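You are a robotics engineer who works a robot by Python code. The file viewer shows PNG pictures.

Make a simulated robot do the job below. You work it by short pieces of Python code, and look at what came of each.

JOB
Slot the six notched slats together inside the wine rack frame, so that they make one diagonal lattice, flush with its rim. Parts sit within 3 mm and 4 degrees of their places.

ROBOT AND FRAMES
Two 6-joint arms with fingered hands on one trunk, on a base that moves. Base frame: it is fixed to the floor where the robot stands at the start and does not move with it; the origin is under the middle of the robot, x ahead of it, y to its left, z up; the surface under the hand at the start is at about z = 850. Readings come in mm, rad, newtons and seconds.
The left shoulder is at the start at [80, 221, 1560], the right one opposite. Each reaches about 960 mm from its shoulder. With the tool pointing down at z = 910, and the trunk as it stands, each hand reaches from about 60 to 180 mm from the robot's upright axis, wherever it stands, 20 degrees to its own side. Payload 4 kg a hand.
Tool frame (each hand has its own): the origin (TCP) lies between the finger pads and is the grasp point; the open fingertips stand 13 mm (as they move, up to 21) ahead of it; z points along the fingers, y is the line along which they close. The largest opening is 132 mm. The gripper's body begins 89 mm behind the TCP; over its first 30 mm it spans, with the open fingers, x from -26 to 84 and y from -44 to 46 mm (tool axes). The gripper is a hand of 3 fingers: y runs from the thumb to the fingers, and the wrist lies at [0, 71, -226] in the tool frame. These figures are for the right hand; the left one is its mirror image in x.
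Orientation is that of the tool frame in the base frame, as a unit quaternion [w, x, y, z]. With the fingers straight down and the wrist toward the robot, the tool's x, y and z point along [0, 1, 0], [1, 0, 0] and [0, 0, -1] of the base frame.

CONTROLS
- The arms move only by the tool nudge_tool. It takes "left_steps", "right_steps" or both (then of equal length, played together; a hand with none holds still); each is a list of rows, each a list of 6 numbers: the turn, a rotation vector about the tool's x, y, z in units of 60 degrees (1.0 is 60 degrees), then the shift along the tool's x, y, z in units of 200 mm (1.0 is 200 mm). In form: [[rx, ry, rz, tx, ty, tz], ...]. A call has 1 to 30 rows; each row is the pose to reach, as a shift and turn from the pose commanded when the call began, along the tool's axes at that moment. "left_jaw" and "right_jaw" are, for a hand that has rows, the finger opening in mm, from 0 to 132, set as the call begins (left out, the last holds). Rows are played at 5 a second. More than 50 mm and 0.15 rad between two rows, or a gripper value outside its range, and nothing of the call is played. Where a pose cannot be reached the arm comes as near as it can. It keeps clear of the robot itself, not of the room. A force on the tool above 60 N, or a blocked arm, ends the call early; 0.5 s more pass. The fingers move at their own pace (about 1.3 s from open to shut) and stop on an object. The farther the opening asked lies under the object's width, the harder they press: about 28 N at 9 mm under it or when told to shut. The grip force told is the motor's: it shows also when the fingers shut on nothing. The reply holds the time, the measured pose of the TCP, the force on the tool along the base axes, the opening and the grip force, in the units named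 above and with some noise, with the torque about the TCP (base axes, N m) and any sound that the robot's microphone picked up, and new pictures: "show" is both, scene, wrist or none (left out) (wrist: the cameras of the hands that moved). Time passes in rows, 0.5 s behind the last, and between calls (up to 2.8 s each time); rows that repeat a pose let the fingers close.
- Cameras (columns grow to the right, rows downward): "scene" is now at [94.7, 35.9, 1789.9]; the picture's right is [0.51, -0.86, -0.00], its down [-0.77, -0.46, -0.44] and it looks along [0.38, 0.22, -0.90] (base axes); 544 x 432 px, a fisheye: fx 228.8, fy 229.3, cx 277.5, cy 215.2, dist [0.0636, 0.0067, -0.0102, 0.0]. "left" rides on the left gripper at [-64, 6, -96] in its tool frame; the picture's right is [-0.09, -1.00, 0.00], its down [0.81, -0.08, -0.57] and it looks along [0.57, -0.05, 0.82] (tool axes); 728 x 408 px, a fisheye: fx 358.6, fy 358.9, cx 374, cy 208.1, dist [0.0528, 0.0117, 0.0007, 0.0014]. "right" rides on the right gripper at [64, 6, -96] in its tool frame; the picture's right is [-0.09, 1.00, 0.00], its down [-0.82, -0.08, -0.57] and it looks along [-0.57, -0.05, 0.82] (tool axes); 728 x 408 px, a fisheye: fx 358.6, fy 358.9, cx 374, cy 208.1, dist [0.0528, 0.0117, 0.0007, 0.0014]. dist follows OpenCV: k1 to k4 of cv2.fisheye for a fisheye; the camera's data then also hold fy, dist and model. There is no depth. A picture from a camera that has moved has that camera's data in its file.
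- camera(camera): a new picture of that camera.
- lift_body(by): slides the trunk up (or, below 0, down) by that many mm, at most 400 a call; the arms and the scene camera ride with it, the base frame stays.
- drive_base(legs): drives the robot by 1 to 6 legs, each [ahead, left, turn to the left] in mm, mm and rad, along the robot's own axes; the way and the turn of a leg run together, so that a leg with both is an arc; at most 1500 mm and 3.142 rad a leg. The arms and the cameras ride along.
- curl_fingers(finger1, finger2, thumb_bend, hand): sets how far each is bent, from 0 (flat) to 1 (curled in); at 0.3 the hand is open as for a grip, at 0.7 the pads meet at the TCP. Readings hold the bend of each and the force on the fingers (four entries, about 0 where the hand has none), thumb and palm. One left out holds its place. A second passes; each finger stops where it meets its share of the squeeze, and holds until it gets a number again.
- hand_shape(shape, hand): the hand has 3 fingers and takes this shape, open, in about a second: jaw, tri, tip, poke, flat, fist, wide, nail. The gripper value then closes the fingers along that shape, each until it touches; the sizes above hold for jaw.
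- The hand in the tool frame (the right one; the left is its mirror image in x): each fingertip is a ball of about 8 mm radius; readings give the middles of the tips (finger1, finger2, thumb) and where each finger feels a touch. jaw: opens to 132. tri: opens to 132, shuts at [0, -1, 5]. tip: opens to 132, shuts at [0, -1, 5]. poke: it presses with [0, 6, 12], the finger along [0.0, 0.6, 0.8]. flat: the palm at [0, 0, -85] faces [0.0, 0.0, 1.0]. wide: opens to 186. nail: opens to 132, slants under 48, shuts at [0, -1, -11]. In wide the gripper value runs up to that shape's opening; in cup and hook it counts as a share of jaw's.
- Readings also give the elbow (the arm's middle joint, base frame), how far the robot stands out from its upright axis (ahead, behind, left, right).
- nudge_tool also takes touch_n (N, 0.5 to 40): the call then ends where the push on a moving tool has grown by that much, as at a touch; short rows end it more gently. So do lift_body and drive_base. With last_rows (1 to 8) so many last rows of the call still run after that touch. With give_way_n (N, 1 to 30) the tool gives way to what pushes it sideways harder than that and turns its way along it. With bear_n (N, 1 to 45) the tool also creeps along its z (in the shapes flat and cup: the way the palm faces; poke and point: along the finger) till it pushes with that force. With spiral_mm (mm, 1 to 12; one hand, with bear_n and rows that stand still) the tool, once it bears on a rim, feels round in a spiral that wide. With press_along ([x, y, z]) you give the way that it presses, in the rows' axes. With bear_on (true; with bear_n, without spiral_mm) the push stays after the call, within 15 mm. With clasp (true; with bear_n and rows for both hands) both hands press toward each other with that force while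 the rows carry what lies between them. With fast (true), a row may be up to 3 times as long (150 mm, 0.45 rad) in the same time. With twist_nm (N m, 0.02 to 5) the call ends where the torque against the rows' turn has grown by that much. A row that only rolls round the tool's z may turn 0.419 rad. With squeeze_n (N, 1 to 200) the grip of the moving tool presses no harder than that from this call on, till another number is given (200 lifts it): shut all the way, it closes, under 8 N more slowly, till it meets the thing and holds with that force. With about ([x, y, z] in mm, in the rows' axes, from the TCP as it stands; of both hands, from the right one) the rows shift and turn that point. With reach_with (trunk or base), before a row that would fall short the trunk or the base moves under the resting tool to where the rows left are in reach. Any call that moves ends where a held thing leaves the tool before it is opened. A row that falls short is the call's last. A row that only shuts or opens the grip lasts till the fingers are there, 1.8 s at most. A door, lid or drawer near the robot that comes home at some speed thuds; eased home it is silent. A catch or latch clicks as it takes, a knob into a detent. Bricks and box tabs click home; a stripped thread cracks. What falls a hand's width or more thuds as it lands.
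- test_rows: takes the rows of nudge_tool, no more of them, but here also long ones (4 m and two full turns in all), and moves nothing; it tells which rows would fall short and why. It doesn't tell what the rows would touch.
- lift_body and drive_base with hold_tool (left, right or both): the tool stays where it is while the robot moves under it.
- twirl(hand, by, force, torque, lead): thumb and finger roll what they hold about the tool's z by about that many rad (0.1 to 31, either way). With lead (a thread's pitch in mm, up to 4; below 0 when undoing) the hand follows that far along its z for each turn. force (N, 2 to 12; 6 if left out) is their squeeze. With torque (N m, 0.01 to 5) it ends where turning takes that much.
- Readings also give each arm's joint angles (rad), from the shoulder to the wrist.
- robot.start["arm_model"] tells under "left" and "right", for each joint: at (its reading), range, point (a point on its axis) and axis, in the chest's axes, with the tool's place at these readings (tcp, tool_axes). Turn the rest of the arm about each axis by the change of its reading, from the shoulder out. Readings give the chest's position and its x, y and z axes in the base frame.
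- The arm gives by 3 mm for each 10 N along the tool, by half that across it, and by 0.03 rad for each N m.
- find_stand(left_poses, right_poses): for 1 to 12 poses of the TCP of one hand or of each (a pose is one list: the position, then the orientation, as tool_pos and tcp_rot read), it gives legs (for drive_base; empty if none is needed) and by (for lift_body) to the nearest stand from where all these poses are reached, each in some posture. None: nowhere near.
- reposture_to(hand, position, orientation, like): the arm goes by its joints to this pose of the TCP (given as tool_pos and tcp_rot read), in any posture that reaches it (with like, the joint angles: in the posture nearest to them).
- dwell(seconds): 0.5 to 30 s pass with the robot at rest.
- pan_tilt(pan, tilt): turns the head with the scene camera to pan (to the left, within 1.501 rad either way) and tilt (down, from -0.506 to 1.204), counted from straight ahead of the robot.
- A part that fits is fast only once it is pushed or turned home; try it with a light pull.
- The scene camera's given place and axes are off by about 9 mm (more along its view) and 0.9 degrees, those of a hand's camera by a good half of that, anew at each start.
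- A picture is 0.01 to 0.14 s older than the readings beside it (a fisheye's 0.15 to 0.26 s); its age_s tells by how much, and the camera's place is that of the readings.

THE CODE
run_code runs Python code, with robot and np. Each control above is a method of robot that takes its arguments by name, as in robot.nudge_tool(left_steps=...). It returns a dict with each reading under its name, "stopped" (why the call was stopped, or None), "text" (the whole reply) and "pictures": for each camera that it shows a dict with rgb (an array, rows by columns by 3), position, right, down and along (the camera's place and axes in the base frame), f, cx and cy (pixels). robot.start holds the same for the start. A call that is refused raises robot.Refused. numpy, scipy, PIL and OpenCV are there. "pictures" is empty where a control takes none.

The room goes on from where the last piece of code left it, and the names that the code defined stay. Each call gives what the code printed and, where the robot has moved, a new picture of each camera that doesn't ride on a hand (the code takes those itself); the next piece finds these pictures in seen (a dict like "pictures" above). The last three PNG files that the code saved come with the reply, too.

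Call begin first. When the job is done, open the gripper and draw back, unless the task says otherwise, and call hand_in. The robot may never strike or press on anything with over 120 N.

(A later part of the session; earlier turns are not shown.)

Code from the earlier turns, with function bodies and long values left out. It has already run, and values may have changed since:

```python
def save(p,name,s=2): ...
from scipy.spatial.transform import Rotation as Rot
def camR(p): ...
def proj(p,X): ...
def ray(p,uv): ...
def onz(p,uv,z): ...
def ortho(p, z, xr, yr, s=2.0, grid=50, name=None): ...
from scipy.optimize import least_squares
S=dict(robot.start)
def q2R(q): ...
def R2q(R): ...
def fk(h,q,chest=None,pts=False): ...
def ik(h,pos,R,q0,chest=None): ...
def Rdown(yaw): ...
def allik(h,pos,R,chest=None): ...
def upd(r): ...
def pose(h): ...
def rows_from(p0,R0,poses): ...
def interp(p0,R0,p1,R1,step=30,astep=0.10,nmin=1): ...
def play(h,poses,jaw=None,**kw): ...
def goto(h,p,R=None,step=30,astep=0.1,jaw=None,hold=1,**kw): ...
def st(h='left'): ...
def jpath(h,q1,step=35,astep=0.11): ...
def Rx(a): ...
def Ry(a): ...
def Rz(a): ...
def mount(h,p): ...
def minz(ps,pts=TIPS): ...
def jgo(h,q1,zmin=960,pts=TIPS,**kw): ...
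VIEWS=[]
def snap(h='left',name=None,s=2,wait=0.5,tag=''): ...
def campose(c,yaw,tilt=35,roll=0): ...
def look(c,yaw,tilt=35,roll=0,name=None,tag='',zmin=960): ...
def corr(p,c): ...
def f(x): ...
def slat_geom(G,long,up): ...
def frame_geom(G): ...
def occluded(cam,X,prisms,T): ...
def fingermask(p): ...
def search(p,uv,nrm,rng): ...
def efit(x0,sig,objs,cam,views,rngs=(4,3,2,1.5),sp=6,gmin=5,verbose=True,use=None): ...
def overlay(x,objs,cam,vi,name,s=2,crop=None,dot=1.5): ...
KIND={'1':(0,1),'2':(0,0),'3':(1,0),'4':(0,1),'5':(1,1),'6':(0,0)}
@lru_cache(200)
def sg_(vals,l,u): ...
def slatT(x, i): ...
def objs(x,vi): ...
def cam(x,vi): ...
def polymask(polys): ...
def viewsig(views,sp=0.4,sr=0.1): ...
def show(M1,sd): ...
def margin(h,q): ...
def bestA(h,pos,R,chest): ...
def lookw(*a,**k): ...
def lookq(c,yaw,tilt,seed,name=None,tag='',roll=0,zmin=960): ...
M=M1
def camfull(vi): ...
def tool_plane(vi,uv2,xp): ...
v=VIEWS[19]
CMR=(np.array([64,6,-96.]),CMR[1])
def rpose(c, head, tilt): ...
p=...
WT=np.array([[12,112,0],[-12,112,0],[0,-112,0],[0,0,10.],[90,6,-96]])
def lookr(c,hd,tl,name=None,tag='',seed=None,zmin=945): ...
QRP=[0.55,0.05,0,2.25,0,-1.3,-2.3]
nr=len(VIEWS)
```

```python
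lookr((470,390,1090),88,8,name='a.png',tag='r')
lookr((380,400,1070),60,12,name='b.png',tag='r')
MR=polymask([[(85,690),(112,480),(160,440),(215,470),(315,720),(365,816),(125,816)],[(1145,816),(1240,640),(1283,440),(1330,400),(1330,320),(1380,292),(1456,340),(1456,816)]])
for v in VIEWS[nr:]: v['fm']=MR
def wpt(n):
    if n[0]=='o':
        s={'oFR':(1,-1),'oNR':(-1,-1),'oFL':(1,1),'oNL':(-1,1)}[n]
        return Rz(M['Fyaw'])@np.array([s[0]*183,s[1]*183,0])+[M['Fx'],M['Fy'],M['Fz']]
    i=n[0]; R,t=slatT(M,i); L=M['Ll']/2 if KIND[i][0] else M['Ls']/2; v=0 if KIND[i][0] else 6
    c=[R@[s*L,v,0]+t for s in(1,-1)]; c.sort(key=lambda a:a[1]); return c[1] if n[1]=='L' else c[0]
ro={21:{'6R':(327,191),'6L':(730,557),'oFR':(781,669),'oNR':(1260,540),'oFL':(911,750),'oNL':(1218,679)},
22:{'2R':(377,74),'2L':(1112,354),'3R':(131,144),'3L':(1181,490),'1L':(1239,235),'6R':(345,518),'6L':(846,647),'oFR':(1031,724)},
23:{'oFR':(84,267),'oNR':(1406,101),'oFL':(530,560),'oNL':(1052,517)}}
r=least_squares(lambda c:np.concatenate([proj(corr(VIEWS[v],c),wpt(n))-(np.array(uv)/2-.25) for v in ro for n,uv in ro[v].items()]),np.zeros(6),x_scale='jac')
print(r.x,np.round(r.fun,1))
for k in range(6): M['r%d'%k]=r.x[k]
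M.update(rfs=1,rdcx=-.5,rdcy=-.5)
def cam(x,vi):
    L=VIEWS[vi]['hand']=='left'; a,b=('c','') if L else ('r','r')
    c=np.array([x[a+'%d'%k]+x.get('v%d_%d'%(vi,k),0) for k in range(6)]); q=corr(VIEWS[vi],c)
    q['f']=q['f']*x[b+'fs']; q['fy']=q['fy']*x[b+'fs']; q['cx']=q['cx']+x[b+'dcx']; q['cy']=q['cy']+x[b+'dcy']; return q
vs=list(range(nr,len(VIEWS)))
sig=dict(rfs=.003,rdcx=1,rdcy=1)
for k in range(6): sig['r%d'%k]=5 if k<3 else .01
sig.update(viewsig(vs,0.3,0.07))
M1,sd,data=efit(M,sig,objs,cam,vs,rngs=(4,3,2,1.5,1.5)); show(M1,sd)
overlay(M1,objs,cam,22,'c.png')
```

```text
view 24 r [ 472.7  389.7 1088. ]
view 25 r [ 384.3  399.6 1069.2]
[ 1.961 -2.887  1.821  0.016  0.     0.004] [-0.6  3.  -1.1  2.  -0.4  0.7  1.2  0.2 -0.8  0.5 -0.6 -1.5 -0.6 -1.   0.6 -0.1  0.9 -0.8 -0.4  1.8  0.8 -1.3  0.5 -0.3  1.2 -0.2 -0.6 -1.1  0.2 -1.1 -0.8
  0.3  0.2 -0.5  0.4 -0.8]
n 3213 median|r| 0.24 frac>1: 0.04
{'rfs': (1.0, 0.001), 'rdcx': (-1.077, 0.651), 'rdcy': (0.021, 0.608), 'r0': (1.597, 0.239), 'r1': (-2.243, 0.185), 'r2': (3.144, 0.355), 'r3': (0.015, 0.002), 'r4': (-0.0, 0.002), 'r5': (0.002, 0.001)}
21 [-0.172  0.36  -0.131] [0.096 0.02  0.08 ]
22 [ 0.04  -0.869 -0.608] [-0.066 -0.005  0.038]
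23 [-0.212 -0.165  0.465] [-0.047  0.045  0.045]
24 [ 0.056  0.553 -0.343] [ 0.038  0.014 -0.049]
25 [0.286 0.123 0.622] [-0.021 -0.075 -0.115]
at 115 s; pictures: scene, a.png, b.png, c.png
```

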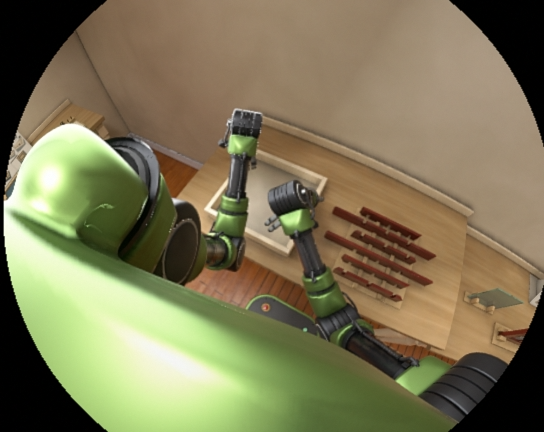

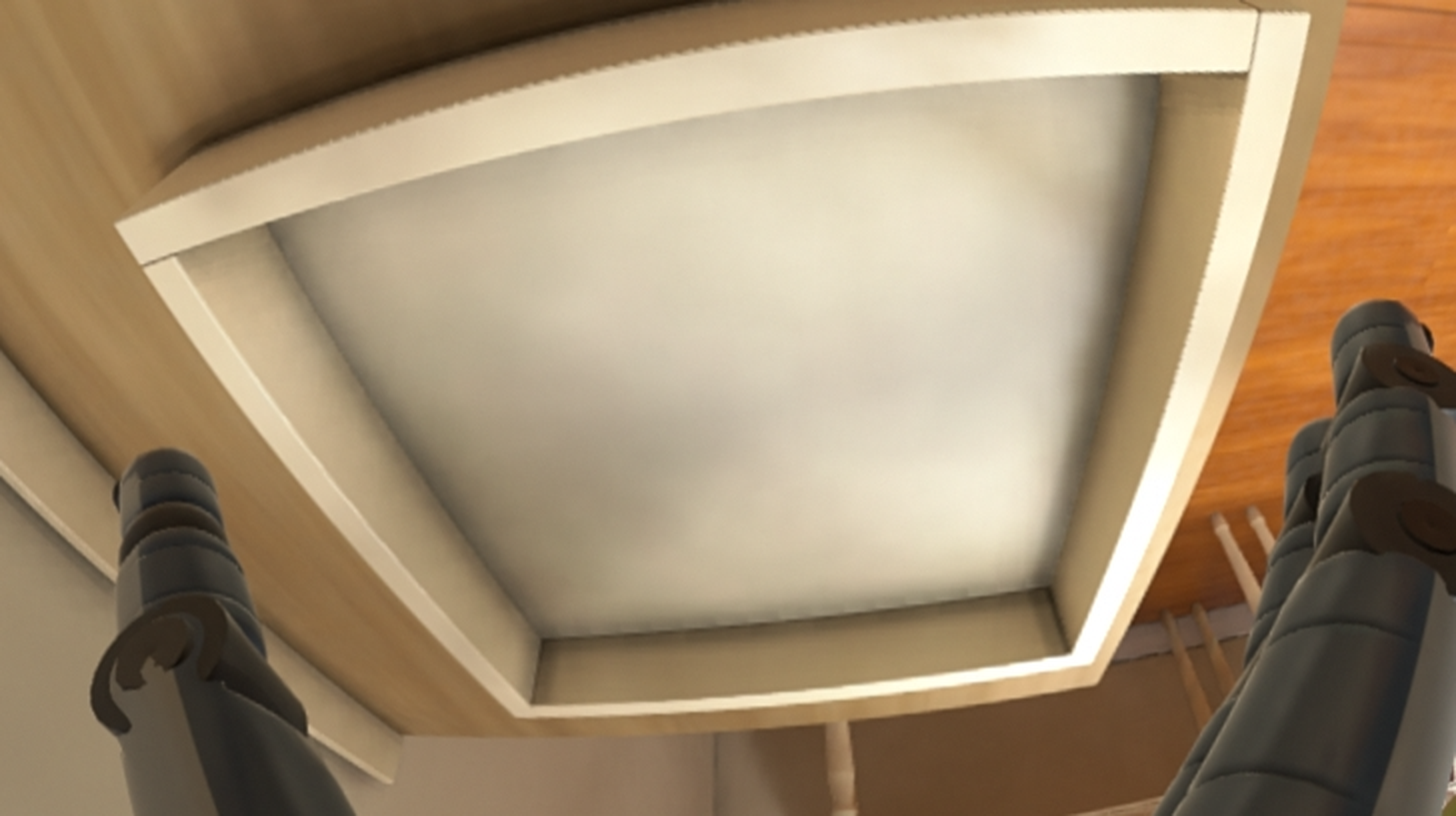

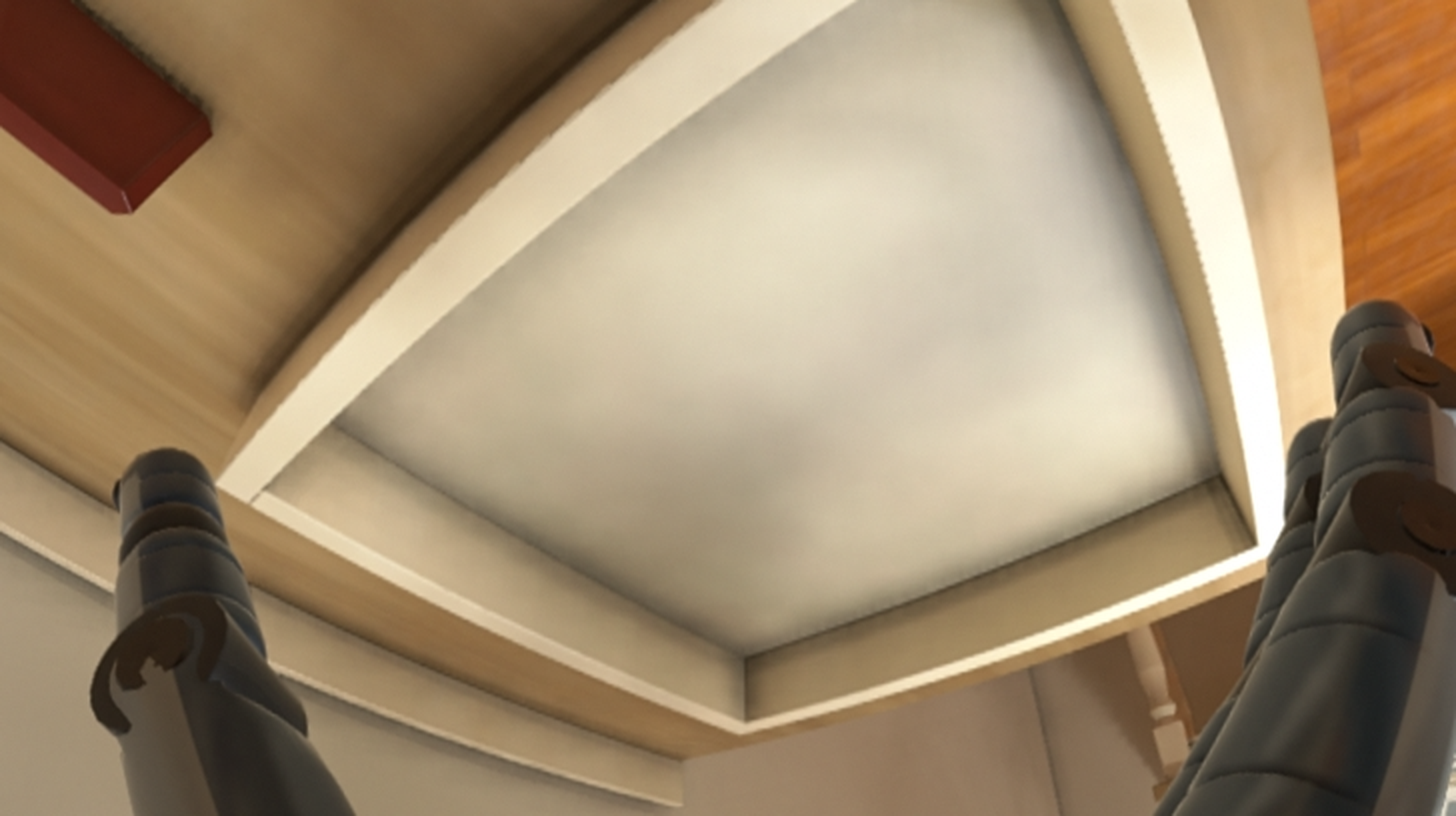

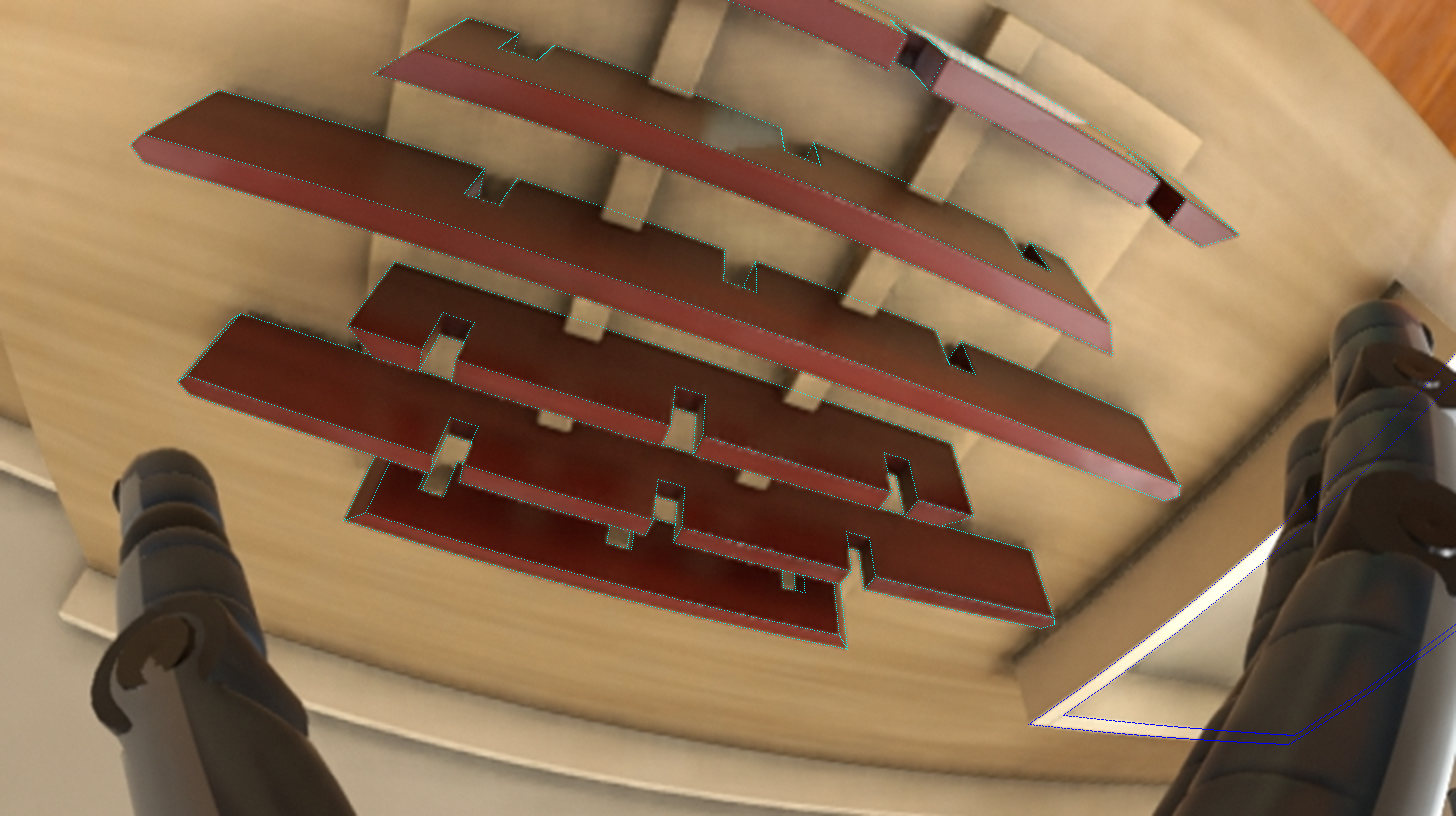

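```python
M=M1
# precise tool orientation from the camera's axes
CMP={}
for h in ('left','right'):
    Vs=[v for v in VIEWS if v['hand']==h]
    CMP[h]=(np.mean([v['tR'].T@(v['position']-v['tp']) for v in Vs],0),Rot.from_matrix([camR(v)@v['tR'] for v in Vs]).mean().as_matrix())
print(CMP)
def vpose(v):
    R=camR(v).T@CMP[v['hand']][1]; return v['position']-R@CMP[v['hand']][0],R
def ppose(h='left'):
    p=dict(robot.camera(camera=h)['pictures'][h]); p['hand']=h; return vpose(p)
def rel(h,dp,dR=np.eye(3),n=1,hold=2,step=20,jaw=None,**kw):
    # world shift dp of the TCP, world turn dR about the TCP
    p,R=pose(h); ps=interp(p,R,p+np.array(dp,float),dR@R,step,0.08,nmin=n)
    return play(h,ps+[ps[-1]]*hold,jaw,**kw)
def fine(h,p,R,it=3,tol=0.25,atol=0.06):
    for i in range(it+1):
        pm,Rm=ppose(h); e=np.array(p)-pm; dR=R@Rm.T; a=np.degrees(Rot.from_matrix(dR).as_rotvec())
        if (np.linalg.norm(e)<tol and np.linalg.norm(a)<atol) or i==it: break
        r=rel(h,e,dR,hold=3)
        if r['stopped']: break
    print('fine: it',i,'err',e,a)
def parkr():
    jgo('right',[-0.3,0.2,0,2.1,-0.1,-1.4,-2.3],zmin=945,pts=WT); jgo('right',QRP,zmin=945,pts=WT)
def grasp_pose(i,yaw,u0,z):
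    R=Rdown(yaw); return np.array([M[i+'x'],M[i+'y'],z])+R[:,0]*u0,R
parkr(); st('right')
gp,gR=grasp_pose('5',182.08,22,895)
goto('left',(530,400,1030),Rdown(200),jaw=26); goto('left',gp+[0,0,100],gR); goto('left',gp+[0,0,40],gR); fine('left',gp+[0,0,40],gR); st()
snap(name='a.png')
```

```text
{'left': (array([-63.712,   5.67 , -96.83 ]), array([[-0.093, -0.996,  0.   ],
       [ 0.815, -0.076, -0.575],
       [ 0.572, -0.053,  0.818]])), 'right': (array([ 63.949,   5.457, -96.019]), array([[-0.092,  0.996,  0.   ],
       [-0.815, -0.075, -0.575],
       [-0.573, -0.053,  0.818]]))}
right t=121 pos [ 532.  -104.1 1082.9] yaw 113.33 z [ 0.601  0.194 -0.775] F [-0.4, 0.5, 1.2] T [0.0, 0.0, -0.01] open 186.2 grip 0.0 q [ 0.55  0.04  0.    2.25 -0.   -1.3  -2.3 ]
fine: it 3 err [0.683 0.82  0.179] [-0.22  -0.044  0.244]
left t=131 pos [583.7 110.1 934.5] yaw -178.38 z [-0.003  0.003 -1.   ] F [-0.8, -0.7, 0.4] T [-0.01, -0.01, -0.03] open 26.0 grip 0.1 q [-0.78  0.66  0.    1.03 -0.52 -1.22 -2.27]
view 26  [ 576.6  173.6 1031.8]
at 131 s; pictures: scene, a.png
```

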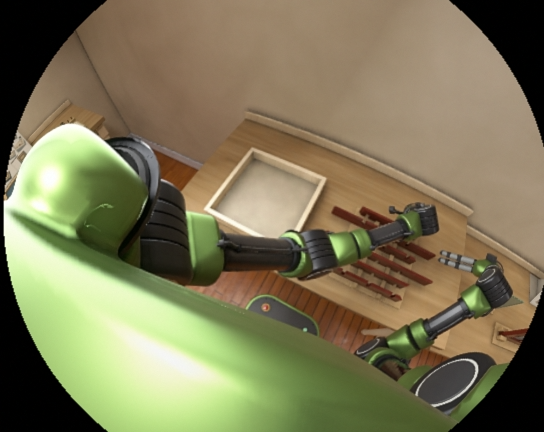

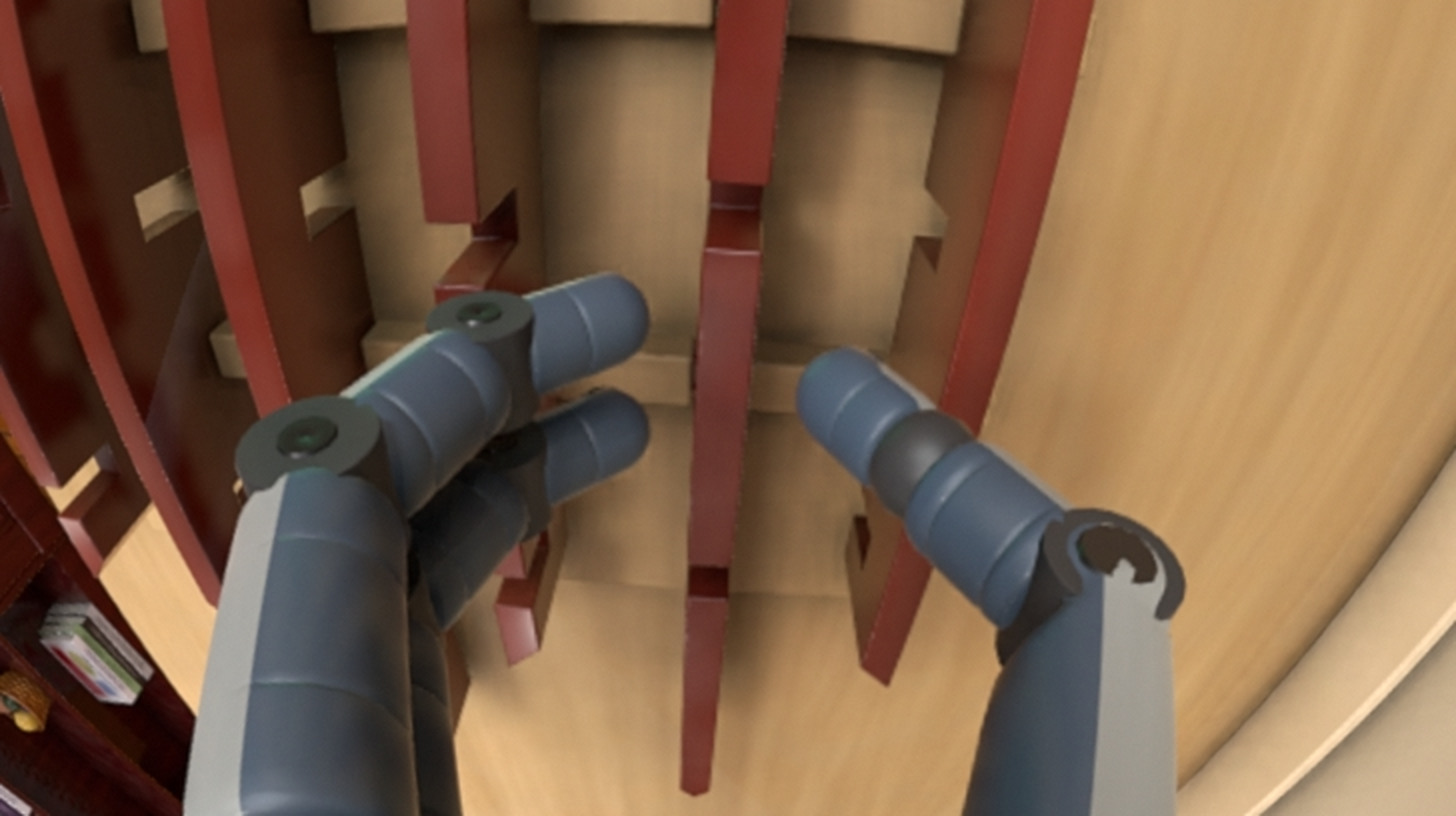

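```python
def rv(R): return np.degrees(Rot.from_matrix(R).as_rotvec())
p0,R0=ppose()
for nm,d,a in [('hold',[0,0,0],0)]*2+[('x',[.4,0,0],0)]*5+[('-x',[-.4,0,0],0)]*5+[('y',[0,.4,0],0)]*5+[('-y',[0,-.4,0],0)]*5+[('yaw',[0,0,0],.1)]*5+[('-yaw',[0,0,0],-.1)]*5:
    rel('left',d,Rz(a),hold=3); p,R=ppose(); print(nm,p-p0,rv(R@R0.T),S['left_joint angles'])
```

```text
hold [ 0.    -0.103  0.002] [-0.002 -0.    -0.   ] [-0.777, 0.663, 0.0, 1.031, -0.52, -1.218, -2.271]
hold [ 0.  -0.1  0. ] [0. 0. 0.] [-0.777, 0.663, 0.0, 1.031, -0.52, -1.218, -2.271]
x [ 1.014  0.197 -1.124] [-0.062 -0.056  0.018] [-0.775, 0.661, 0.0, 1.033, -0.52, -1.218, -2.271]
x [ 1.308 -0.195  0.285] [-0.178  0.084  0.046] [-0.775, 0.665, 0.0, 1.03, -0.52, -1.216, -2.271]
x [ 1.205 -0.195  0.285] [-0.178  0.084  0.043] [-0.775, 0.663, 0.0, 1.03, -0.52, -1.216, -2.271]
x [1.605 0.146 1.293] [-0.086  0.02  -0.055] [-0.775, 0.667, 0.0, 1.026, -0.52, -1.216, -2.271]
x [2.093 0.682 0.504] [-0.01   0.056 -0.012] [-0.773, 0.668, 0.0, 1.023, -0.52, -1.215, -2.271]
-x [2.102 0.668 0.613] [-0.017  0.048 -0.015] [-0.773, 0.668, 0.0, 1.023, -0.52, -1.215, -2.271]
-x [ 0.271 -0.276 -0.622] [-0.165  0.035  0.027] [-0.775, 0.667, 0.0, 1.025, -0.52, -1.213, -2.269]
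-x [1.115 0.502 0.654] [-0.125 -0.12   0.101] [-0.775, 0.663, 0.0, 1.031, -0.52, -1.218, -2.271]
-x [1.212 0.504 0.653] [-0.123 -0.12   0.098] [-0.775, 0.663, 0.0, 1.031, -0.52, -1.218, -2.271]
-x [1.215 0.502 0.654] [-0.125 -0.12   0.101] [-0.775, 0.663, 0.0, 1.031, -0.52, -1.218, -2.271]
y [1.214 0.511 0.648] [-0.119 -0.12   0.101] [-0.775, 0.663, 0.0, 1.031, -0.52, -1.218, -2.271]
y [ 0.643  1.145 -0.461] [-0.037  0.011  0.057] [-0.775, 0.66, 0.0, 1.037, -0.518, -1.22, -2.272]
y [ 0.749  1.341 -0.358] [-0.039  0.009  0.058] [-0.775, 0.66, 0.0, 1.038, -0.518, -1.22, -2.272]
y [-0.536  1.215  0.053] [-0.047 -0.003 -0.038] [-0.775, 0.658, 0.0, 1.038, -0.518, -1.218, -2.272]
y [-0.636  1.115  0.153] [-0.047 -0.003 -0.038] [-0.775, 0.658, 0.0, 1.038, -0.518, -1.218, -2.272]
-y [-0.639  1.114  0.153] [-0.047 -0.003 -0.041] [-0.775, 0.658, 0.0, 1.038, -0.518, -1.218, -2.272]
-y [-0.636  1.112  0.155] [-0.049 -0.004 -0.038] [-0.775, 0.658, 0.0, 1.038, -0.518, -1.218, -2.272]
-y [0.799 0.739 0.301] [-0.272 -0.006 -0.01 ] [-0.775, 0.661, 0.0, 1.033, -0.52, -1.216, -2.271]
-y [ 0.462  0.302 -1.674] [-0.124  0.078  0.085] [-0.777, 0.663, 0.0, 1.03, -0.52, -1.216, -2.269]
-y [ 0.461  0.295 -1.67 ] [-0.128  0.082  0.091] [-0.777, 0.663, 0.0, 1.031, -0.52, -1.216, -2.269]
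yaw [ 0.461  0.292 -1.668] [-0.13   0.082  0.091] [-0.777, 0.663, 0.0, 1.031, -0.52, -1.216, -2.269]
yaw [ 0.461  0.295 -1.67 ] [-0.128  0.082  0.091] [-0.777, 0.663, 0.0, 1.031, -0.52, -1.216, -2.269]
yaw [ 0.461  0.295 -1.67 ] [-0.128  0.082  0.091] [-0.777, 0.663, 0.0, 1.031, -0.52, -1.216, -2.269]
yaw [-0.372  1.509 -1.228] [0.02  0.041 0.543] [-0.777, 0.665, 0.0, 1.026, -0.525, -1.222, -2.26]
yaw [-0.394  1.811 -1.331] [0.022 0.053 0.542] [-0.777, 0.665, 0.0, 1.026, -0.524, -1.222, -2.26]
-yaw [-0.283  1.812 -1.331] [0.022 0.048 0.544] [-0.777, 0.665, 0.0, 1.026, -0.524, -1.222, -2.26]
-yaw [-0.283  1.804 -1.326] [0.017 0.048 0.543] [-0.777, 0.665, 0.0, 1.026, -0.524, -1.222, -2.26]
-yaw [-0.283  1.812 -1.331] [0.022 0.048 0.544] [-0.777, 0.665, 0.0, 1.026, -0.524, -1.222, -2.26]
-yaw [-0.539  0.902  0.053] [-0.063  0.122  0.062] [-0.777, 0.663, 0.0, 1.031, -0.52, -1.22, -2.271]
-yaw [-0.663  0.932  0.031] [-0.044  0.129  0.05 ] [-0.777, 0.663, 0.0, 1.031, -0.52, -1.222, -2.272]
at 160 s; pictures: scene
```

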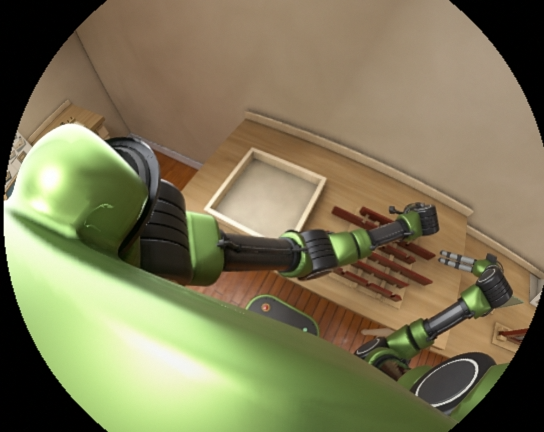

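```python
def exc(h,dp,dR=np.eye(3),up=(0,0,6),hold=4,**kw):
    p,R=pose(h); p1=p+np.array(dp,float); R1=dR@R; up=np.array(up,float)
    ps=[(p1+up,R1),(p1+up,R1),(p1+up*.5,R1)]+[(p1,R1)]*hold
    return play(h,ps,**kw)
p0,R0=ppose()
for nm,d,a in [('hold',[0,0,0],0)]*5+[('x',[.3,0,0],0)]*6+[('y',[0,.3,0],0)]*6+[('yaw',[0,0,0],.08)]*6:
    exc('left',d,Rz(a)); p,R=ppose(); print(nm,p-p0,rv(R@R0.T))
p0,R0=ppose()
for b in (5,5,-5,-3,-1,-1):
    upd(robot.lift_body(by=b)); upd(robot.dwell(seconds=.5)); p,R=ppose(); print('lift',b,p-p0,rv(R@R0.T))
```

```text
hold [ 0.513 -0.31   0.008] [-0.006 -0.012 -0.006]
hold [ 0.311  0.192 -0.294] [-0.004 -0.009 -0.003]
hold [ 0.602 -0.098 -0.201] [ 0.002 -0.006 -0.008]
hold [ 0.513 -0.108 -0.294] [-0.004 -0.012 -0.006]
hold [ 0.211 -0.007  0.006] [-0.004 -0.007 -0.001]
x [ 0.21  -0.104  0.204] [-0.002 -0.013 -0.011]
x [ 0.176 -1.385 -1.184] [ 0.073  0.026 -0.072]
x [ 2.79  -0.802  0.093] [ 0.003  0.032 -0.051]
x [ 2.316 -0.618  0.305] [-0.007  0.019 -0.047]
x [ 2.866 -0.789 -0.018] [ 0.01   0.049 -0.046]
x [ 3.208  1.31  -0.471] [ 0.067 -0.022 -0.027]
y [ 2.85  -0.222 -0.604] [ 0.108 -0.112 -0.036]
y [ 2.816  0.858 -0.509] [ 0.1   -0.003 -0.081]
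y [ 3.045  0.737 -0.593] [ 0.086 -0.012 -0.069]
y [ 1.736  1.864 -1.876] [ 0.157  0.023 -0.022]
y [3.029 0.708 0.19 ] [ 0.012 -0.026 -0.104]
y [3.03  0.915 0.185] [ 0.017 -0.029 -0.107]
yaw [ 1.923  0.836 -0.495] [ 0.084  0.012 -0.05 ]
yaw [ 2.222  0.636 -0.694] [ 0.085  0.006 -0.061]
yaw [ 1.432  0.623 -0.285] [ 0.077  0.005 -0.054]
yaw [2.119 1.845 0.726] [-0.114  0.001  0.29 ]
yaw [ 2.697  1.229 -0.349] [-0.131 -0.043  0.384]
yaw [3.197 0.736 0.147] [-0.127 -0.045  0.381]
lift 5 [-0.37   0.573  4.512] [-0.008 -0.025 -0.101]
lift 5 [-0.858 -0.283  8.476] [ 0.015  0.058 -0.054]
lift -5 [-0.992  1.693  5.097] [ 0.007 -0.036 -0.139]
lift -3 [0.779 0.708 1.512] [ 0.072  0.066 -0.099]
lift -1 [-0.721  0.633  0.677] [ 0.03  -0.066 -0.12 ]
lift -1 [-0.259  0.231  0.232] [-0.034  0.037 -0.087]
at 203 s; pictures: scene
```

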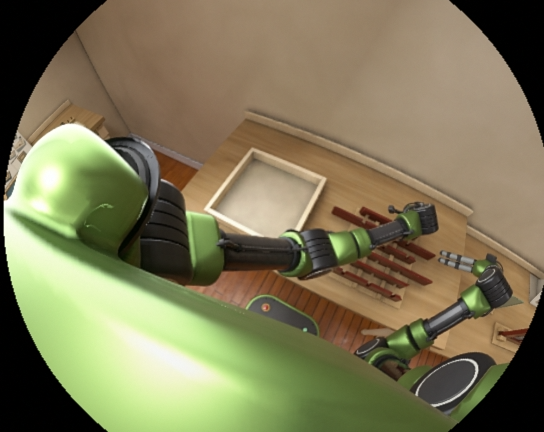

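```python
M26=polymask([[(190,816),(235,460),(300,390),(425,310),(480,283),(620,265),(658,310),(658,440),(560,520),(445,640),(470,816)],[(960,816),(995,640),(860,490),(790,400),(830,340),(890,350),(1090,500),(1190,560),(1185,816)]])
vs=[]
for k in range(5):
    pm,Rm=ppose(); rel('left',gp+[0,0,40]-pm,gR@Rm.T,hold=3)
    v=snap(wait=0.5); v['fm']=M26; vi=len(VIEWS)-1; viewsig([vi]); vs.append(vi)
    Mx,sd,_=efit(M,{'5x':3,'5y':3,'5yaw':1,'5z':2},objs,cam,[vi],rngs=(5,3,2,1.5),use=lambda n,v:n=='5',sp=3)
    p,R=vpose(v); print(p-gp,rv(R@gR.T),[round(Mx[k],2) for k in sd],[round(sd[k],2) for k in sd])
```

```text
view 27  [ 576.4  174.6 1031. ]
n 274 median|r| 0.26 frac>1: 0.06
[-0.676  0.086 39.064] [0.077 0.157 0.115] [np.float64(584.33), np.float64(133.71), np.float64(2.12), np.float64(905.3)] [np.float64(0.05), np.float64(0.18), np.float64(0.03), np.float64(0.37)]
view 28  [ 577.2  174.6 1032.2]
n 257 median|r| 0.25 frac>1: 0.04
[ 1.257  0.1   40.353] [ 0.085 -0.515  0.113] [np.float64(585.44), np.float64(133.74), np.float64(2.13), np.float64(905.72)] [np.float64(0.05), np.float64(0.18), np.float64(0.03), np.float64(0.36)]
view 29  [ 576.5  175.3 1031.5]
n 276 median|r| 0.26 frac>1: 0.05
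[-0.364  0.206 39.962] [-0.268  0.047  0.138] [np.float64(584.76), np.float64(133.25), np.float64(2.15), np.float64(906.34)] [np.float64(0.05), np.float64(0.18), np.float64(0.03), np.float64(0.36)]
view 30  [ 578.   174.8 1032. ]
n 275 median|r| 0.28 frac>1: 0.07
[ 0.415  0.241 40.053] [ 0.078  0.23  -0.232] [np.float64(585.05), np.float64(133.86), np.float64(2.09), np.float64(906.2)] [np.float64(0.05), np.float64(0.18), np.float64(0.03), np.float64(0.36)]
view 31  [ 578.   174.8 1032. ]
n 274 median|r| 0.25 frac>1: 0.06
[ 0.409  0.245 40.05 ] [ 0.08   0.233 -0.234] [np.float64(585.12), np.float64(133.92), np.float64(2.08), np.float64(906.3)] [np.float64(0.05), np.float64(0.18), np.float64(0.03), np.float64(0.36)]
at 210 s; pictures: scene
```

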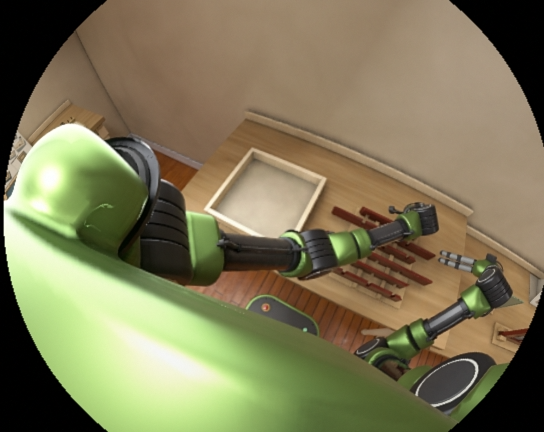

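```python
def truepose(vi,x):
    q=cam(x,vi); v=VIEWS[vi]; h=v['hand']; a='c' if h=='left' else 'r'
    c=np.array([x[a+'%d'%k] for k in range(6)]); Rc=Rot.from_rotvec(c[3:]).as_matrix().T@camR(q)
    w=dict(v); w['position']=q['position']-Rc.T@c[:3]; w['right'],w['down'],w['along']=Rc
    return vpose(w)
def qsnap(h='left',wait=0.5,fm=None):
    if wait: upd(robot.dwell(seconds=wait))
    p=dict(robot.camera(camera=h)['pictures'][h]); p['rgb']=np.asarray(p['rgb']).astype(np.uint8); p['tp'],p['tR']=pose(h); p['hand']=h; p['tag']=''
    if fm is not None: p['fm']=fm
    VIEWS.append(p); viewsig([len(VIEWS)-1]); return len(VIEWS)-1
cum=np.zeros(4); base=None
for d,a in [([0,0,0],0)]+[([.3,0,0],0)]*7+[([-.3,0,0],0)]*7+[([0,0,0],.1)]*6+[([0,0,0],-.1)]*6:
    rel('left',d,Rz(a),hold=3); cum+=np.r_[d,a]; vi=qsnap(fm=M26)
    Mx,sd,_=efit(M,viewsig([vi],1,.3),objs,cam,[vi],rngs=(4,2,1.5),use=lambda n,v:n!='F',verbose=False)
    pt,Rt=truepose(vi,Mx); pr,Rr=vpose(VIEWS[vi])
    if base is None: base=(pt,Rt,pr,Rr)
    print(cum,'true',np.round(pt-base[0],2),np.round(rv(Rt@base[1].T),2),'read',np.round(pr-base[2],2),np.round(rv(Rr@base[3].T),2))
```

```text
[0. 0. 0. 0.] true [0. 0. 0.] [0. 0. 0.] read [0. 0. 0.] [0. 0. 0.]
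[0.3 0.  0.  0. ] true [ 0. -0.  0.] [-0. -0.  0.] read [ 0.01 -0.    0.  ] [-0. -0.  0.]
[0.6 0.  0.  0. ] true [-0.   -0.01  0.  ] [ 0. -0.  0.] read [0.01 0.   0.  ] [-0. -0.  0.]
[0.9 0.  0.  0. ] true [-0.01  0.01  0.  ] [ 0. -0.  0.] read [0.01 0.   0.  ] [-0. -0.  0.]
[1.2 0.  0.  0. ] true [ 0.56 -0.26  0.06] [ 0.01 -0.02  0.  ] read [-0.29 -0.79 -0.37] [ 0.07 -0.03 -0.04]
[1.5 0.  0.  0. ] true [ 0.55 -0.22  0.06] [ 0.01 -0.03  0.  ] read [-0.39 -0.79 -0.37] [ 0.07 -0.03 -0.04]
[1.8 0.  0.  0. ] true [ 0.54 -0.23  0.06] [ 0.01 -0.02  0.  ] read [-0.39 -0.79 -0.37] [ 0.07 -0.03 -0.04]
[2.1 0.  0.  0. ] true [ 1.14 -0.44  0.08] [-0.   -0.03  0.01] read [ 0.21 -0.99 -0.37] [ 0.07 -0.03 -0.04]
[1.8 0.  0.  0. ] true [ 1.13 -0.4   0.03] [-0.   -0.02  0.01] read [ 0.21 -0.99 -0.37] [ 0.07 -0.03 -0.04]
[1.5 0.  0.  0. ] true [ 1.14 -0.41  0.04] [ 0.   -0.02  0.01] read [ 0.21 -0.99 -0.37] [ 0.07 -0.03 -0.04]
[1.2 0.  0.  0. ] true [ 0.37 -0.3   0.  ] [ 0.02 -0.01  0.  ] read [-0.59 -0.89 -0.37] [ 0.07 -0.03 -0.04]
[0.9 0.  0.  0. ] true [ 0.37 -0.33  0.02] [ 0.02 -0.01  0.  ] read [-0.6  -0.89 -0.37] [ 0.07 -0.03 -0.04]
[0.6 0.  0.  0. ] true [-0.4  -0.15  0.02] [ 0.02 -0.    0.01] read [-2.   -0.14  0.16] [ 0.04 -0.04 -0.07]
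[0.3 0.  0.  0. ] true [-0.4  -0.15  0.03] [ 0.02 -0.01  0.01] read [-1.91 -0.14  0.16] [ 0.04 -0.04 -0.07]
[-0.  0.  0.  0.] true [-0.39 -0.16  0.04] [ 0.02 -0.    0.  ] read [-1.91 -0.15  0.16] [ 0.04 -0.04 -0.07]
[-0.   0.   0.   0.1] true [-0.9   0.16 -0.03] [-0.02 -0.37  0.36] read [-0.64  0.05 -0.38] [-0.05 -0.46  0.34]
[-0.   0.   0.   0.2] true [-0.87  0.09  0.03] [-0.03 -0.38  0.36] read [-0.63 -0.05 -0.37] [-0.06 -0.47  0.34]
[-0.   0.   0.   0.3] true [-0.87  0.09  0.03] [-0.03 -0.38  0.36] read [-0.63 -0.05 -0.37] [-0.06 -0.47  0.34]
[-0.   0.   0.   0.4] true [-0.85  0.09  0.03] [-0.03 -0.37  0.35] read [-0.63 -0.05 -0.37] [-0.06 -0.47  0.34]
[-0.   0.   0.   0.5] true [-0.31 -0.05  0.11] [ 0.01 -0.35  0.87] read [-0.42  0.39  0.12] [ 0.1  -0.25  0.86]
[-0.   0.   0.   0.6] true [-0.33 -0.07  0.09] [ 0.01 -0.34  0.87] read [-0.43  0.38  0.03] [ 0.1  -0.25  0.86]
[-0.   0.   0.   0.5] true [-0.33 -0.05  0.1 ] [ 0.01 -0.35  0.87] read [-0.43  0.39  0.02] [ 0.1  -0.25  0.86]
[-0.   0.   0.   0.4] true [-0.35 -0.07  0.1 ] [ 0.01 -0.35  0.87] read [-0.43  0.39  0.03] [ 0.1  -0.25  0.86]
[-0.   0.   0.   0.3] true [-0.34 -0.04  0.1 ] [ 0.01 -0.35  0.87] read [-0.43  0.39  0.02] [ 0.1  -0.25  0.86]
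[-0.   0.   0.   0.2] true [-0.57 -0.8   0.07] [ 0.05 -0.26  0.36] read [ 0.09 -0.24 -1.53] [ 0.06 -0.31  0.42]
[-0.   0.   0.   0.1] true [-0.56 -0.8   0.05] [ 0.06 -0.26  0.36] read [ 0.09 -0.13 -1.53] [ 0.06 -0.31  0.42]
[-0.  0.  0.  0.] true [-0.57 -0.76  0.05] [ 0.06 -0.26  0.36] read [ 0.09 -0.13 -1.53] [ 0.07 -0.31  0.42]
at 248 s; pictures: scene
```

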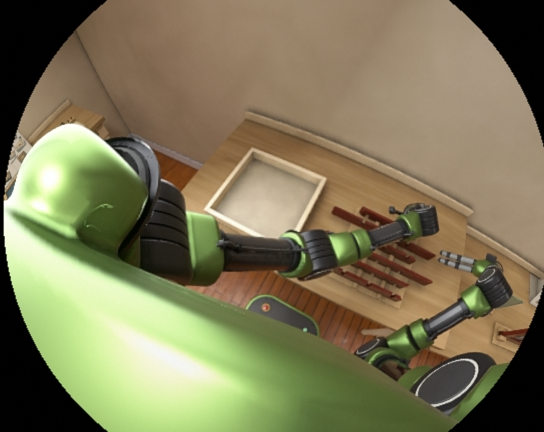

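```python
def exc(h,dp,dR=np.eye(3),up=(0,0,5),ex=(0,0,1.5),hold=4,**kw):
    p,R=pose(h); p1=p+np.array(dp,float); R1=dR@R; up=np.array(up,float); E=Rot.from_rotvec(np.radians(ex)).as_matrix()
    ps=[(p1+up,E@R1)]*3+[(p1,R1)]*hold
    return play(h,ps,**kw)
for ex in [(0,0,0),(0,0,1.5)]:
  cum=np.zeros(4); base=None; print('ex',ex)
  for d,a in [([0,0,0],0)]*2+[([.2,0,0],0)]*4+[([0,-.2,0],0)]*3+[([0,0,0],-.07)]*6:
    sgn=1 if ex[2]==0 else -1
    exc('left',np.array(d)*sgn,Rz(a*sgn),ex=ex); cum+=np.r_[d,a]*sgn; vi=qsnap(fm=M26)
    Mx,sd,_=efit(M,viewsig([vi],1,.3),objs,cam,[vi],rngs=(4,2,1.5),use=lambda n,v:n!='F',verbose=False)
    pt,Rt=truepose(vi,Mx); pr,Rr=vpose(VIEWS[vi])
    if base is None: base=(pt,Rt,pr,Rr)
    print(cum,'true',np.round(pt-base[0],2),np.round(rv(Rt@base[1].T),2),'read',np.round(pr-base[2],2),np.round(rv(Rr@base[3].T),2))
```

```text
ex (0, 0, 0)
[0. 0. 0. 0.] true [0. 0. 0.] [0. 0. 0.] read [0. 0. 0.] [0. 0. 0.]
[0. 0. 0. 0.] true [-0.34  0.18  0.77] [-0.    0.02  0.01] read [-0.09  0.25  0.23] [-0.03  0.07  0.03]
[0.2 0.  0.  0. ] true [-0.55  0.15  0.65] [0.01 0.04 0.  ] read [-0.29  0.25  0.13] [-0.03  0.07  0.03]
[0.4 0.  0.  0. ] true [ 0.24 -0.3   0.39] [0.01 0.01 0.01] read [ 0.57 -0.68  1.15] [-0.05  0.04  0.04]
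[0.6 0.  0.  0. ] true [ 0.87 -0.1   0.95] [ 0.    0.03 -0.  ] read [ 1.8  -0.04  0.3 ] [-0.02  0.11 -0.1 ]
[0.8 0.  0.  0. ] true [0.88 0.37 0.63] [ 0.01  0.03 -0.01] read [ 1.8   0.46 -0.  ] [-0.01  0.11 -0.1 ]
[ 0.8 -0.2  0.   0. ] true [ 0.43 -0.07 -0.2 ] [ 0.01  0.03 -0.01] read [ 1.31 -0.36 -0.06] [-0.04  0.03  0.06]
[ 0.8 -0.4  0.   0. ] true [ 0.89 -0.32  0.27] [-0.    0.01  0.  ] read [ 1.71 -0.66  0.34] [-0.04  0.03  0.06]
[ 0.8 -0.6  0.   0. ] true [ 0.35 -1.16  0.19] [ 0.04  0.04 -0.  ] read [ 1.48 -1.76  0.76] [ 0.03  0.05 -0.03]
[ 0.8  -0.6   0.   -0.07] true [ 1.03 -0.53  0.32] [ 0.02  0.03 -0.01] read [ 2.18 -0.94  1.17] [-0.08  0.08 -0.07]
[ 0.8  -0.6   0.   -0.14] true [ 1.09 -0.7   0.49] [-0.    0.01 -0.  ] read [ 2.19 -1.14  1.27] [-0.07  0.08 -0.07]
[ 0.8  -0.6   0.   -0.21] true [ 0.69 -0.66  0.36] [ 0.03  0.05 -0.01] read [ 1.78 -1.03  1.27] [-0.07  0.09 -0.07]
[ 0.8  -0.6   0.   -0.28] true [ 0.29 -0.59  0.37] [ 0.1   0.1  -0.51] read [ 1.92 -1.97  1.25] [-0.06  0.09 -0.48]
[ 0.8  -0.6   0.   -0.35] true [-0.01 -0.52  0.33] [ 0.1   0.1  -0.51] read [ 1.61 -1.86  1.05] [-0.05  0.1  -0.48]
[ 0.8  -0.6   0.   -0.42] true [ 1.02 -0.96 -0.15] [ 0.11  0.09 -0.49] read [ 1.62 -2.37  1.33] [ 0.06  0.03 -0.48]
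ex (0, 0, 1.5)
[0. 0. 0. 0.] true [0. 0. 0.] [0. 0. 0.] read [0. 0. 0.] [0. 0. 0.]
[0. 0. 0. 0.] true [ 0.17  0.05 -0.71] [0.09 0.09 0.02] read [-0.1   0.92 -0.75] [0.13 0.03 0.04]
[-0.2  0.   0.   0. ] true [-0.02 -0.13  0.25] [-0.23 -0.07  0.02] read [-0.33  1.07 -0.06] [-0.2  -0.13  0.04]
[-0.4  0.   0.   0. ] true [-0.23 -0.21  0.24] [-0.12  0.02  0.03] read [-0.57  0.94  0.01] [-0.1  -0.04  0.05]
[-0.6  0.   0.   0. ] true [-1.17 -0.32 -0.33] [0.   0.1  0.02] read [-1.37 -0.28 -0.97] [ 0.07 -0.01  0.01]
[-0.8  0.   0.   0. ] true [-0.54  0.08 -0.5 ] [0.09 0.22 0.03] read [-0.09  0.95 -0.62] [0.09 0.14 0.03]
[-0.8  0.2  0.   0. ] true [-0.92  0.76  0.06] [-0.27  0.01  0.03] read [-0.82  1.58 -0.06] [-0.31  0.01  0.  ]
[-0.8  0.4  0.   0. ] true [-1.13  0.74  0.2 ] [-0.18  0.1   0.04] read [-1.05  1.54  0.12] [-0.21  0.1   0.02]
[-0.8  0.6  0.   0. ] true [-1.27  0.71  0.21] [ 0.18 -0.24  0.04] read [-1.61  2.04 -0.04] [ 0.26 -0.32  0.04]
[-0.8   0.6   0.    0.07] true [-0.66  1.03  0.24] [ 0.28 -0.16  0.04] read [-1.75  0.81  0.37] [ 0.23 -0.16  0.16]
[-0.8   0.6   0.    0.14] true [-0.26  0.36 -0.17] [-0.08 -0.3   0.03] read [ 0.49  0.56 -0.39] [-0.14 -0.41 -0.01]
[-0.8   0.6   0.    0.21] true [-0.56  0.73 -0.16] [ 0.08 -0.18  0.14] read [-0.26  0.48  0.09] [ 0.04 -0.25  0.11]
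[-0.8   0.6   0.    0.28] true [-0.67  1.3   0.29] [ 0.17 -0.08  0.06] read [-0.2   2.03  0.4 ] [ 0.19 -0.11  0.01]
[-0.8   0.6   0.    0.35] true [-1.33  0.34 -0.1 ] [ 0.13 -0.05  0.28] read [-1.42  0.3  -0.6 ] [ 0.11 -0.17  0.08]
[-0.8   0.6   0.    0.42] true [-1.18  1.22  0.58] [0.21 0.03 0.23] read [-1.24  2.47  0.55] [ 0.32 -0.06  0.15]
at 309 s; pictures: scene
```

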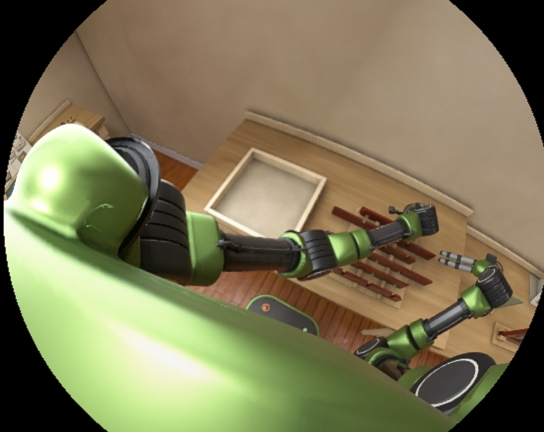

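```python
INH={}   # slat -> pose in the left tool frame, while held
GONE=set()
def locate(fm=M26,use=None,h='left',rngs=(5,3,2,1.5),sp=6):
    vi=qsnap(h,fm=fm)
    Mx,sd,_=efit(M,viewsig([vi],1,.2),objs,cam,[vi],rngs=rngs,use=use or (lambda n,v:True),verbose=False,sp=sp)
    return truepose(vi,Mx)+(vi,Mx)
def servo(p,R,n=4,tol=0.45,atol=0.3,**k):
    for i in range(n+1):
        pt,Rt,vi,Mx=locate(**k); e=p-pt; a=rv(R@Rt.T); print('servo',np.round(e,2),np.round(a,2))
        if (np.abs(e[:2]).max()<tol and abs(e[2])<1 and np.abs(a).max()<atol) or i==n: break
        rel('left',e,R@Rt.T if np.abs(a).max()>=atol else np.eye(3),hold=3)
servo(gp+[0,0,40],gR)
r=rel('left',[0,0,-40],step=8,touch_n=4); st(); print(S['left_finger forces'])
v=snap(name='a.png')
```

```text
servo [ 1.63 -0.08 -0.57] [-0.26 -0.01  0.11]
servo [-0.37  0.51  0.42] [-0.25 -0.02  0.11]
servo [ 0.39 -0.29  0.23] [-0.26  0.01  0.1 ]
left t=314 pos [585.2 112.8 894.3] yaw -178.06 z [-0.     0.003 -1.   ] F [0.1, 0.2, 0.1] T [0.03, -0.04, 0.02] open 26.0 grip 0.1 q [-0.78  0.67  0.    0.9  -0.55 -1.11 -2.2 ]
[0.0, 0.0, 0.0, 0.0, 0.1, 0.0]
view 92  [578.  174.3 990.2]
at 315 s; pictures: scene, a.png
```

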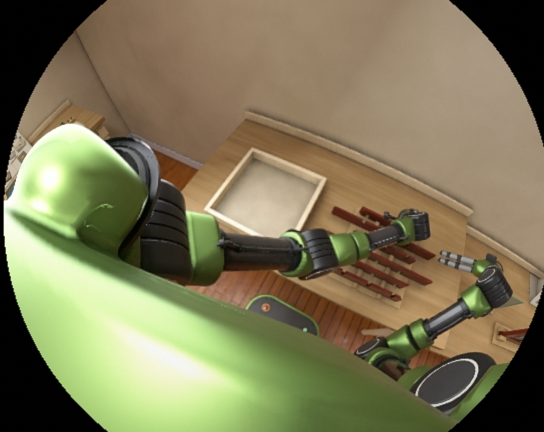

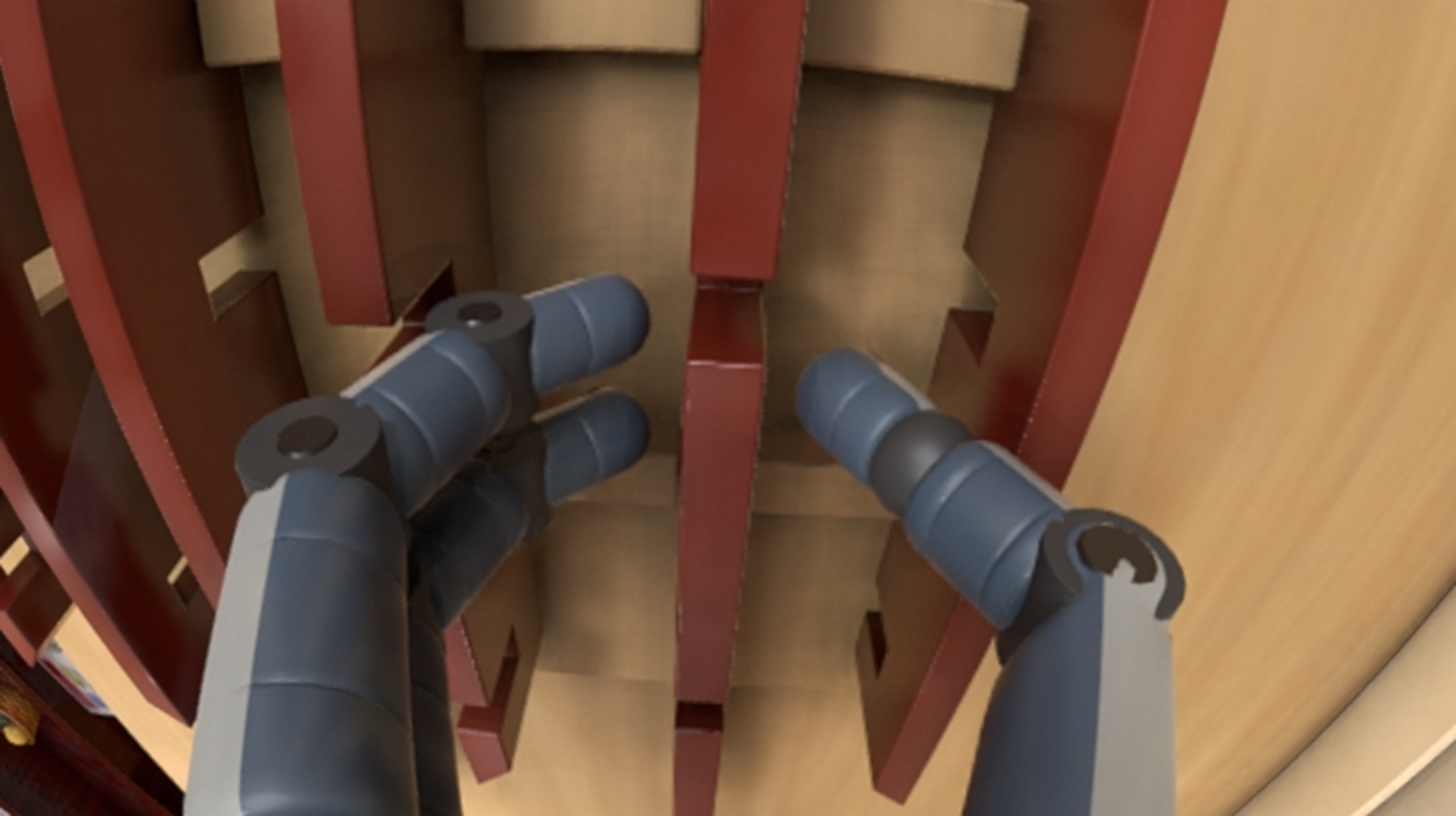

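```python
rel('left',gR[:,0]*2.5,hold=3)
pt,Rt,vi,Mx=locate(); print(pt-gp,rv(Rt@gR.T))
r=rel('left',[0,0,0],hold=8,jaw=0); print(r['text'])
v=snap(name='a.png')
```

```text
[ 0.017 -1.89  -0.959] [ 0.264  0.04  -0.128]
clock: 319.3
left_tool_pos: [585.0, 110.4, 893.3]
left_tcp_rot: [-0.001, 0.719, -0.695, -0.003]
left_ft_force: [-1.8, -0.1, 0.4]
left_mean force: [-0.99, 0.13, -0.11]
left_torque: [-0.04, 0.07, 0.0]
left_opening: 10.1
left_gripper_force: 27.9
left_shape: jaw
left_bend: [0.68, 0.68, 0.67]
left_finger forces: [13.5, 13.6, 0.0, 0.1, 25.3, 0.0]
left_fingertips: [[-12.5, 11.9, 4.8], [12.3, 12.1, 4.8], [-0.3, -11.0, 3.1]]
left_touch: [[-12.1, 6.8, 4.1], [11.5, 6.2, 4.7], [-0.8, -4.5, 3.8]]
left_joint angles: [-0.777, 0.679, 0.0, 0.881, -0.552, -1.107, -2.194]
left_elbow: [271.2, 348.4, 1159.4]
right_tool_pos: [532.8, -105.1, 1084.3]
right_tcp_rot: [0.334, -0.202, 0.92, 0.032]
right_ft_force: [0.2, 0.3, -0.1]
right_mean force: [0.1, -0.04, -0.16]
right_torque: [-0.03, 0.0, -0.01]
right_opening: 186.2
right_gripper_force: 0.0
right_shape: wide
right_bend: [0.02, 0.02, 0.08]
right_finger forces: [0.0, 0.0, 0.0, 0.1, 0.0, 0.0]
right_fingertips: [[11.2, 102.0, -13.5], [-12.1, 101.5, -12.6], [-0.3, -102.9, -13.3]]
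right_joint angles: [0.548, 0.042, 0.0, 2.25, -0.007, -1.293, -2.293]
right_elbow: [126.5, 64.1, 1056.2]
left joints allow a turn about the tool's z of: [0.524, -0.698]
trunk travel left (down, up): [-682.0, 158.0]
robot x, y, heading: [-2.0, 313.4, 0.004]
stands out: [644.0, 290.0, 320.0, 531.0]
chest position: [3.2, 311.7, 1429.5]
chest axes: [[1.0, -0.0007, -0.0023], [0.0007, 1.0, 0.0016], [0.0023, -0.0016, 1.0]]
head pan, tilt: [0.532, 1.114]
view 94  [577.2 173.4 990.9]
at 320 s; pictures: scene, a.png
```

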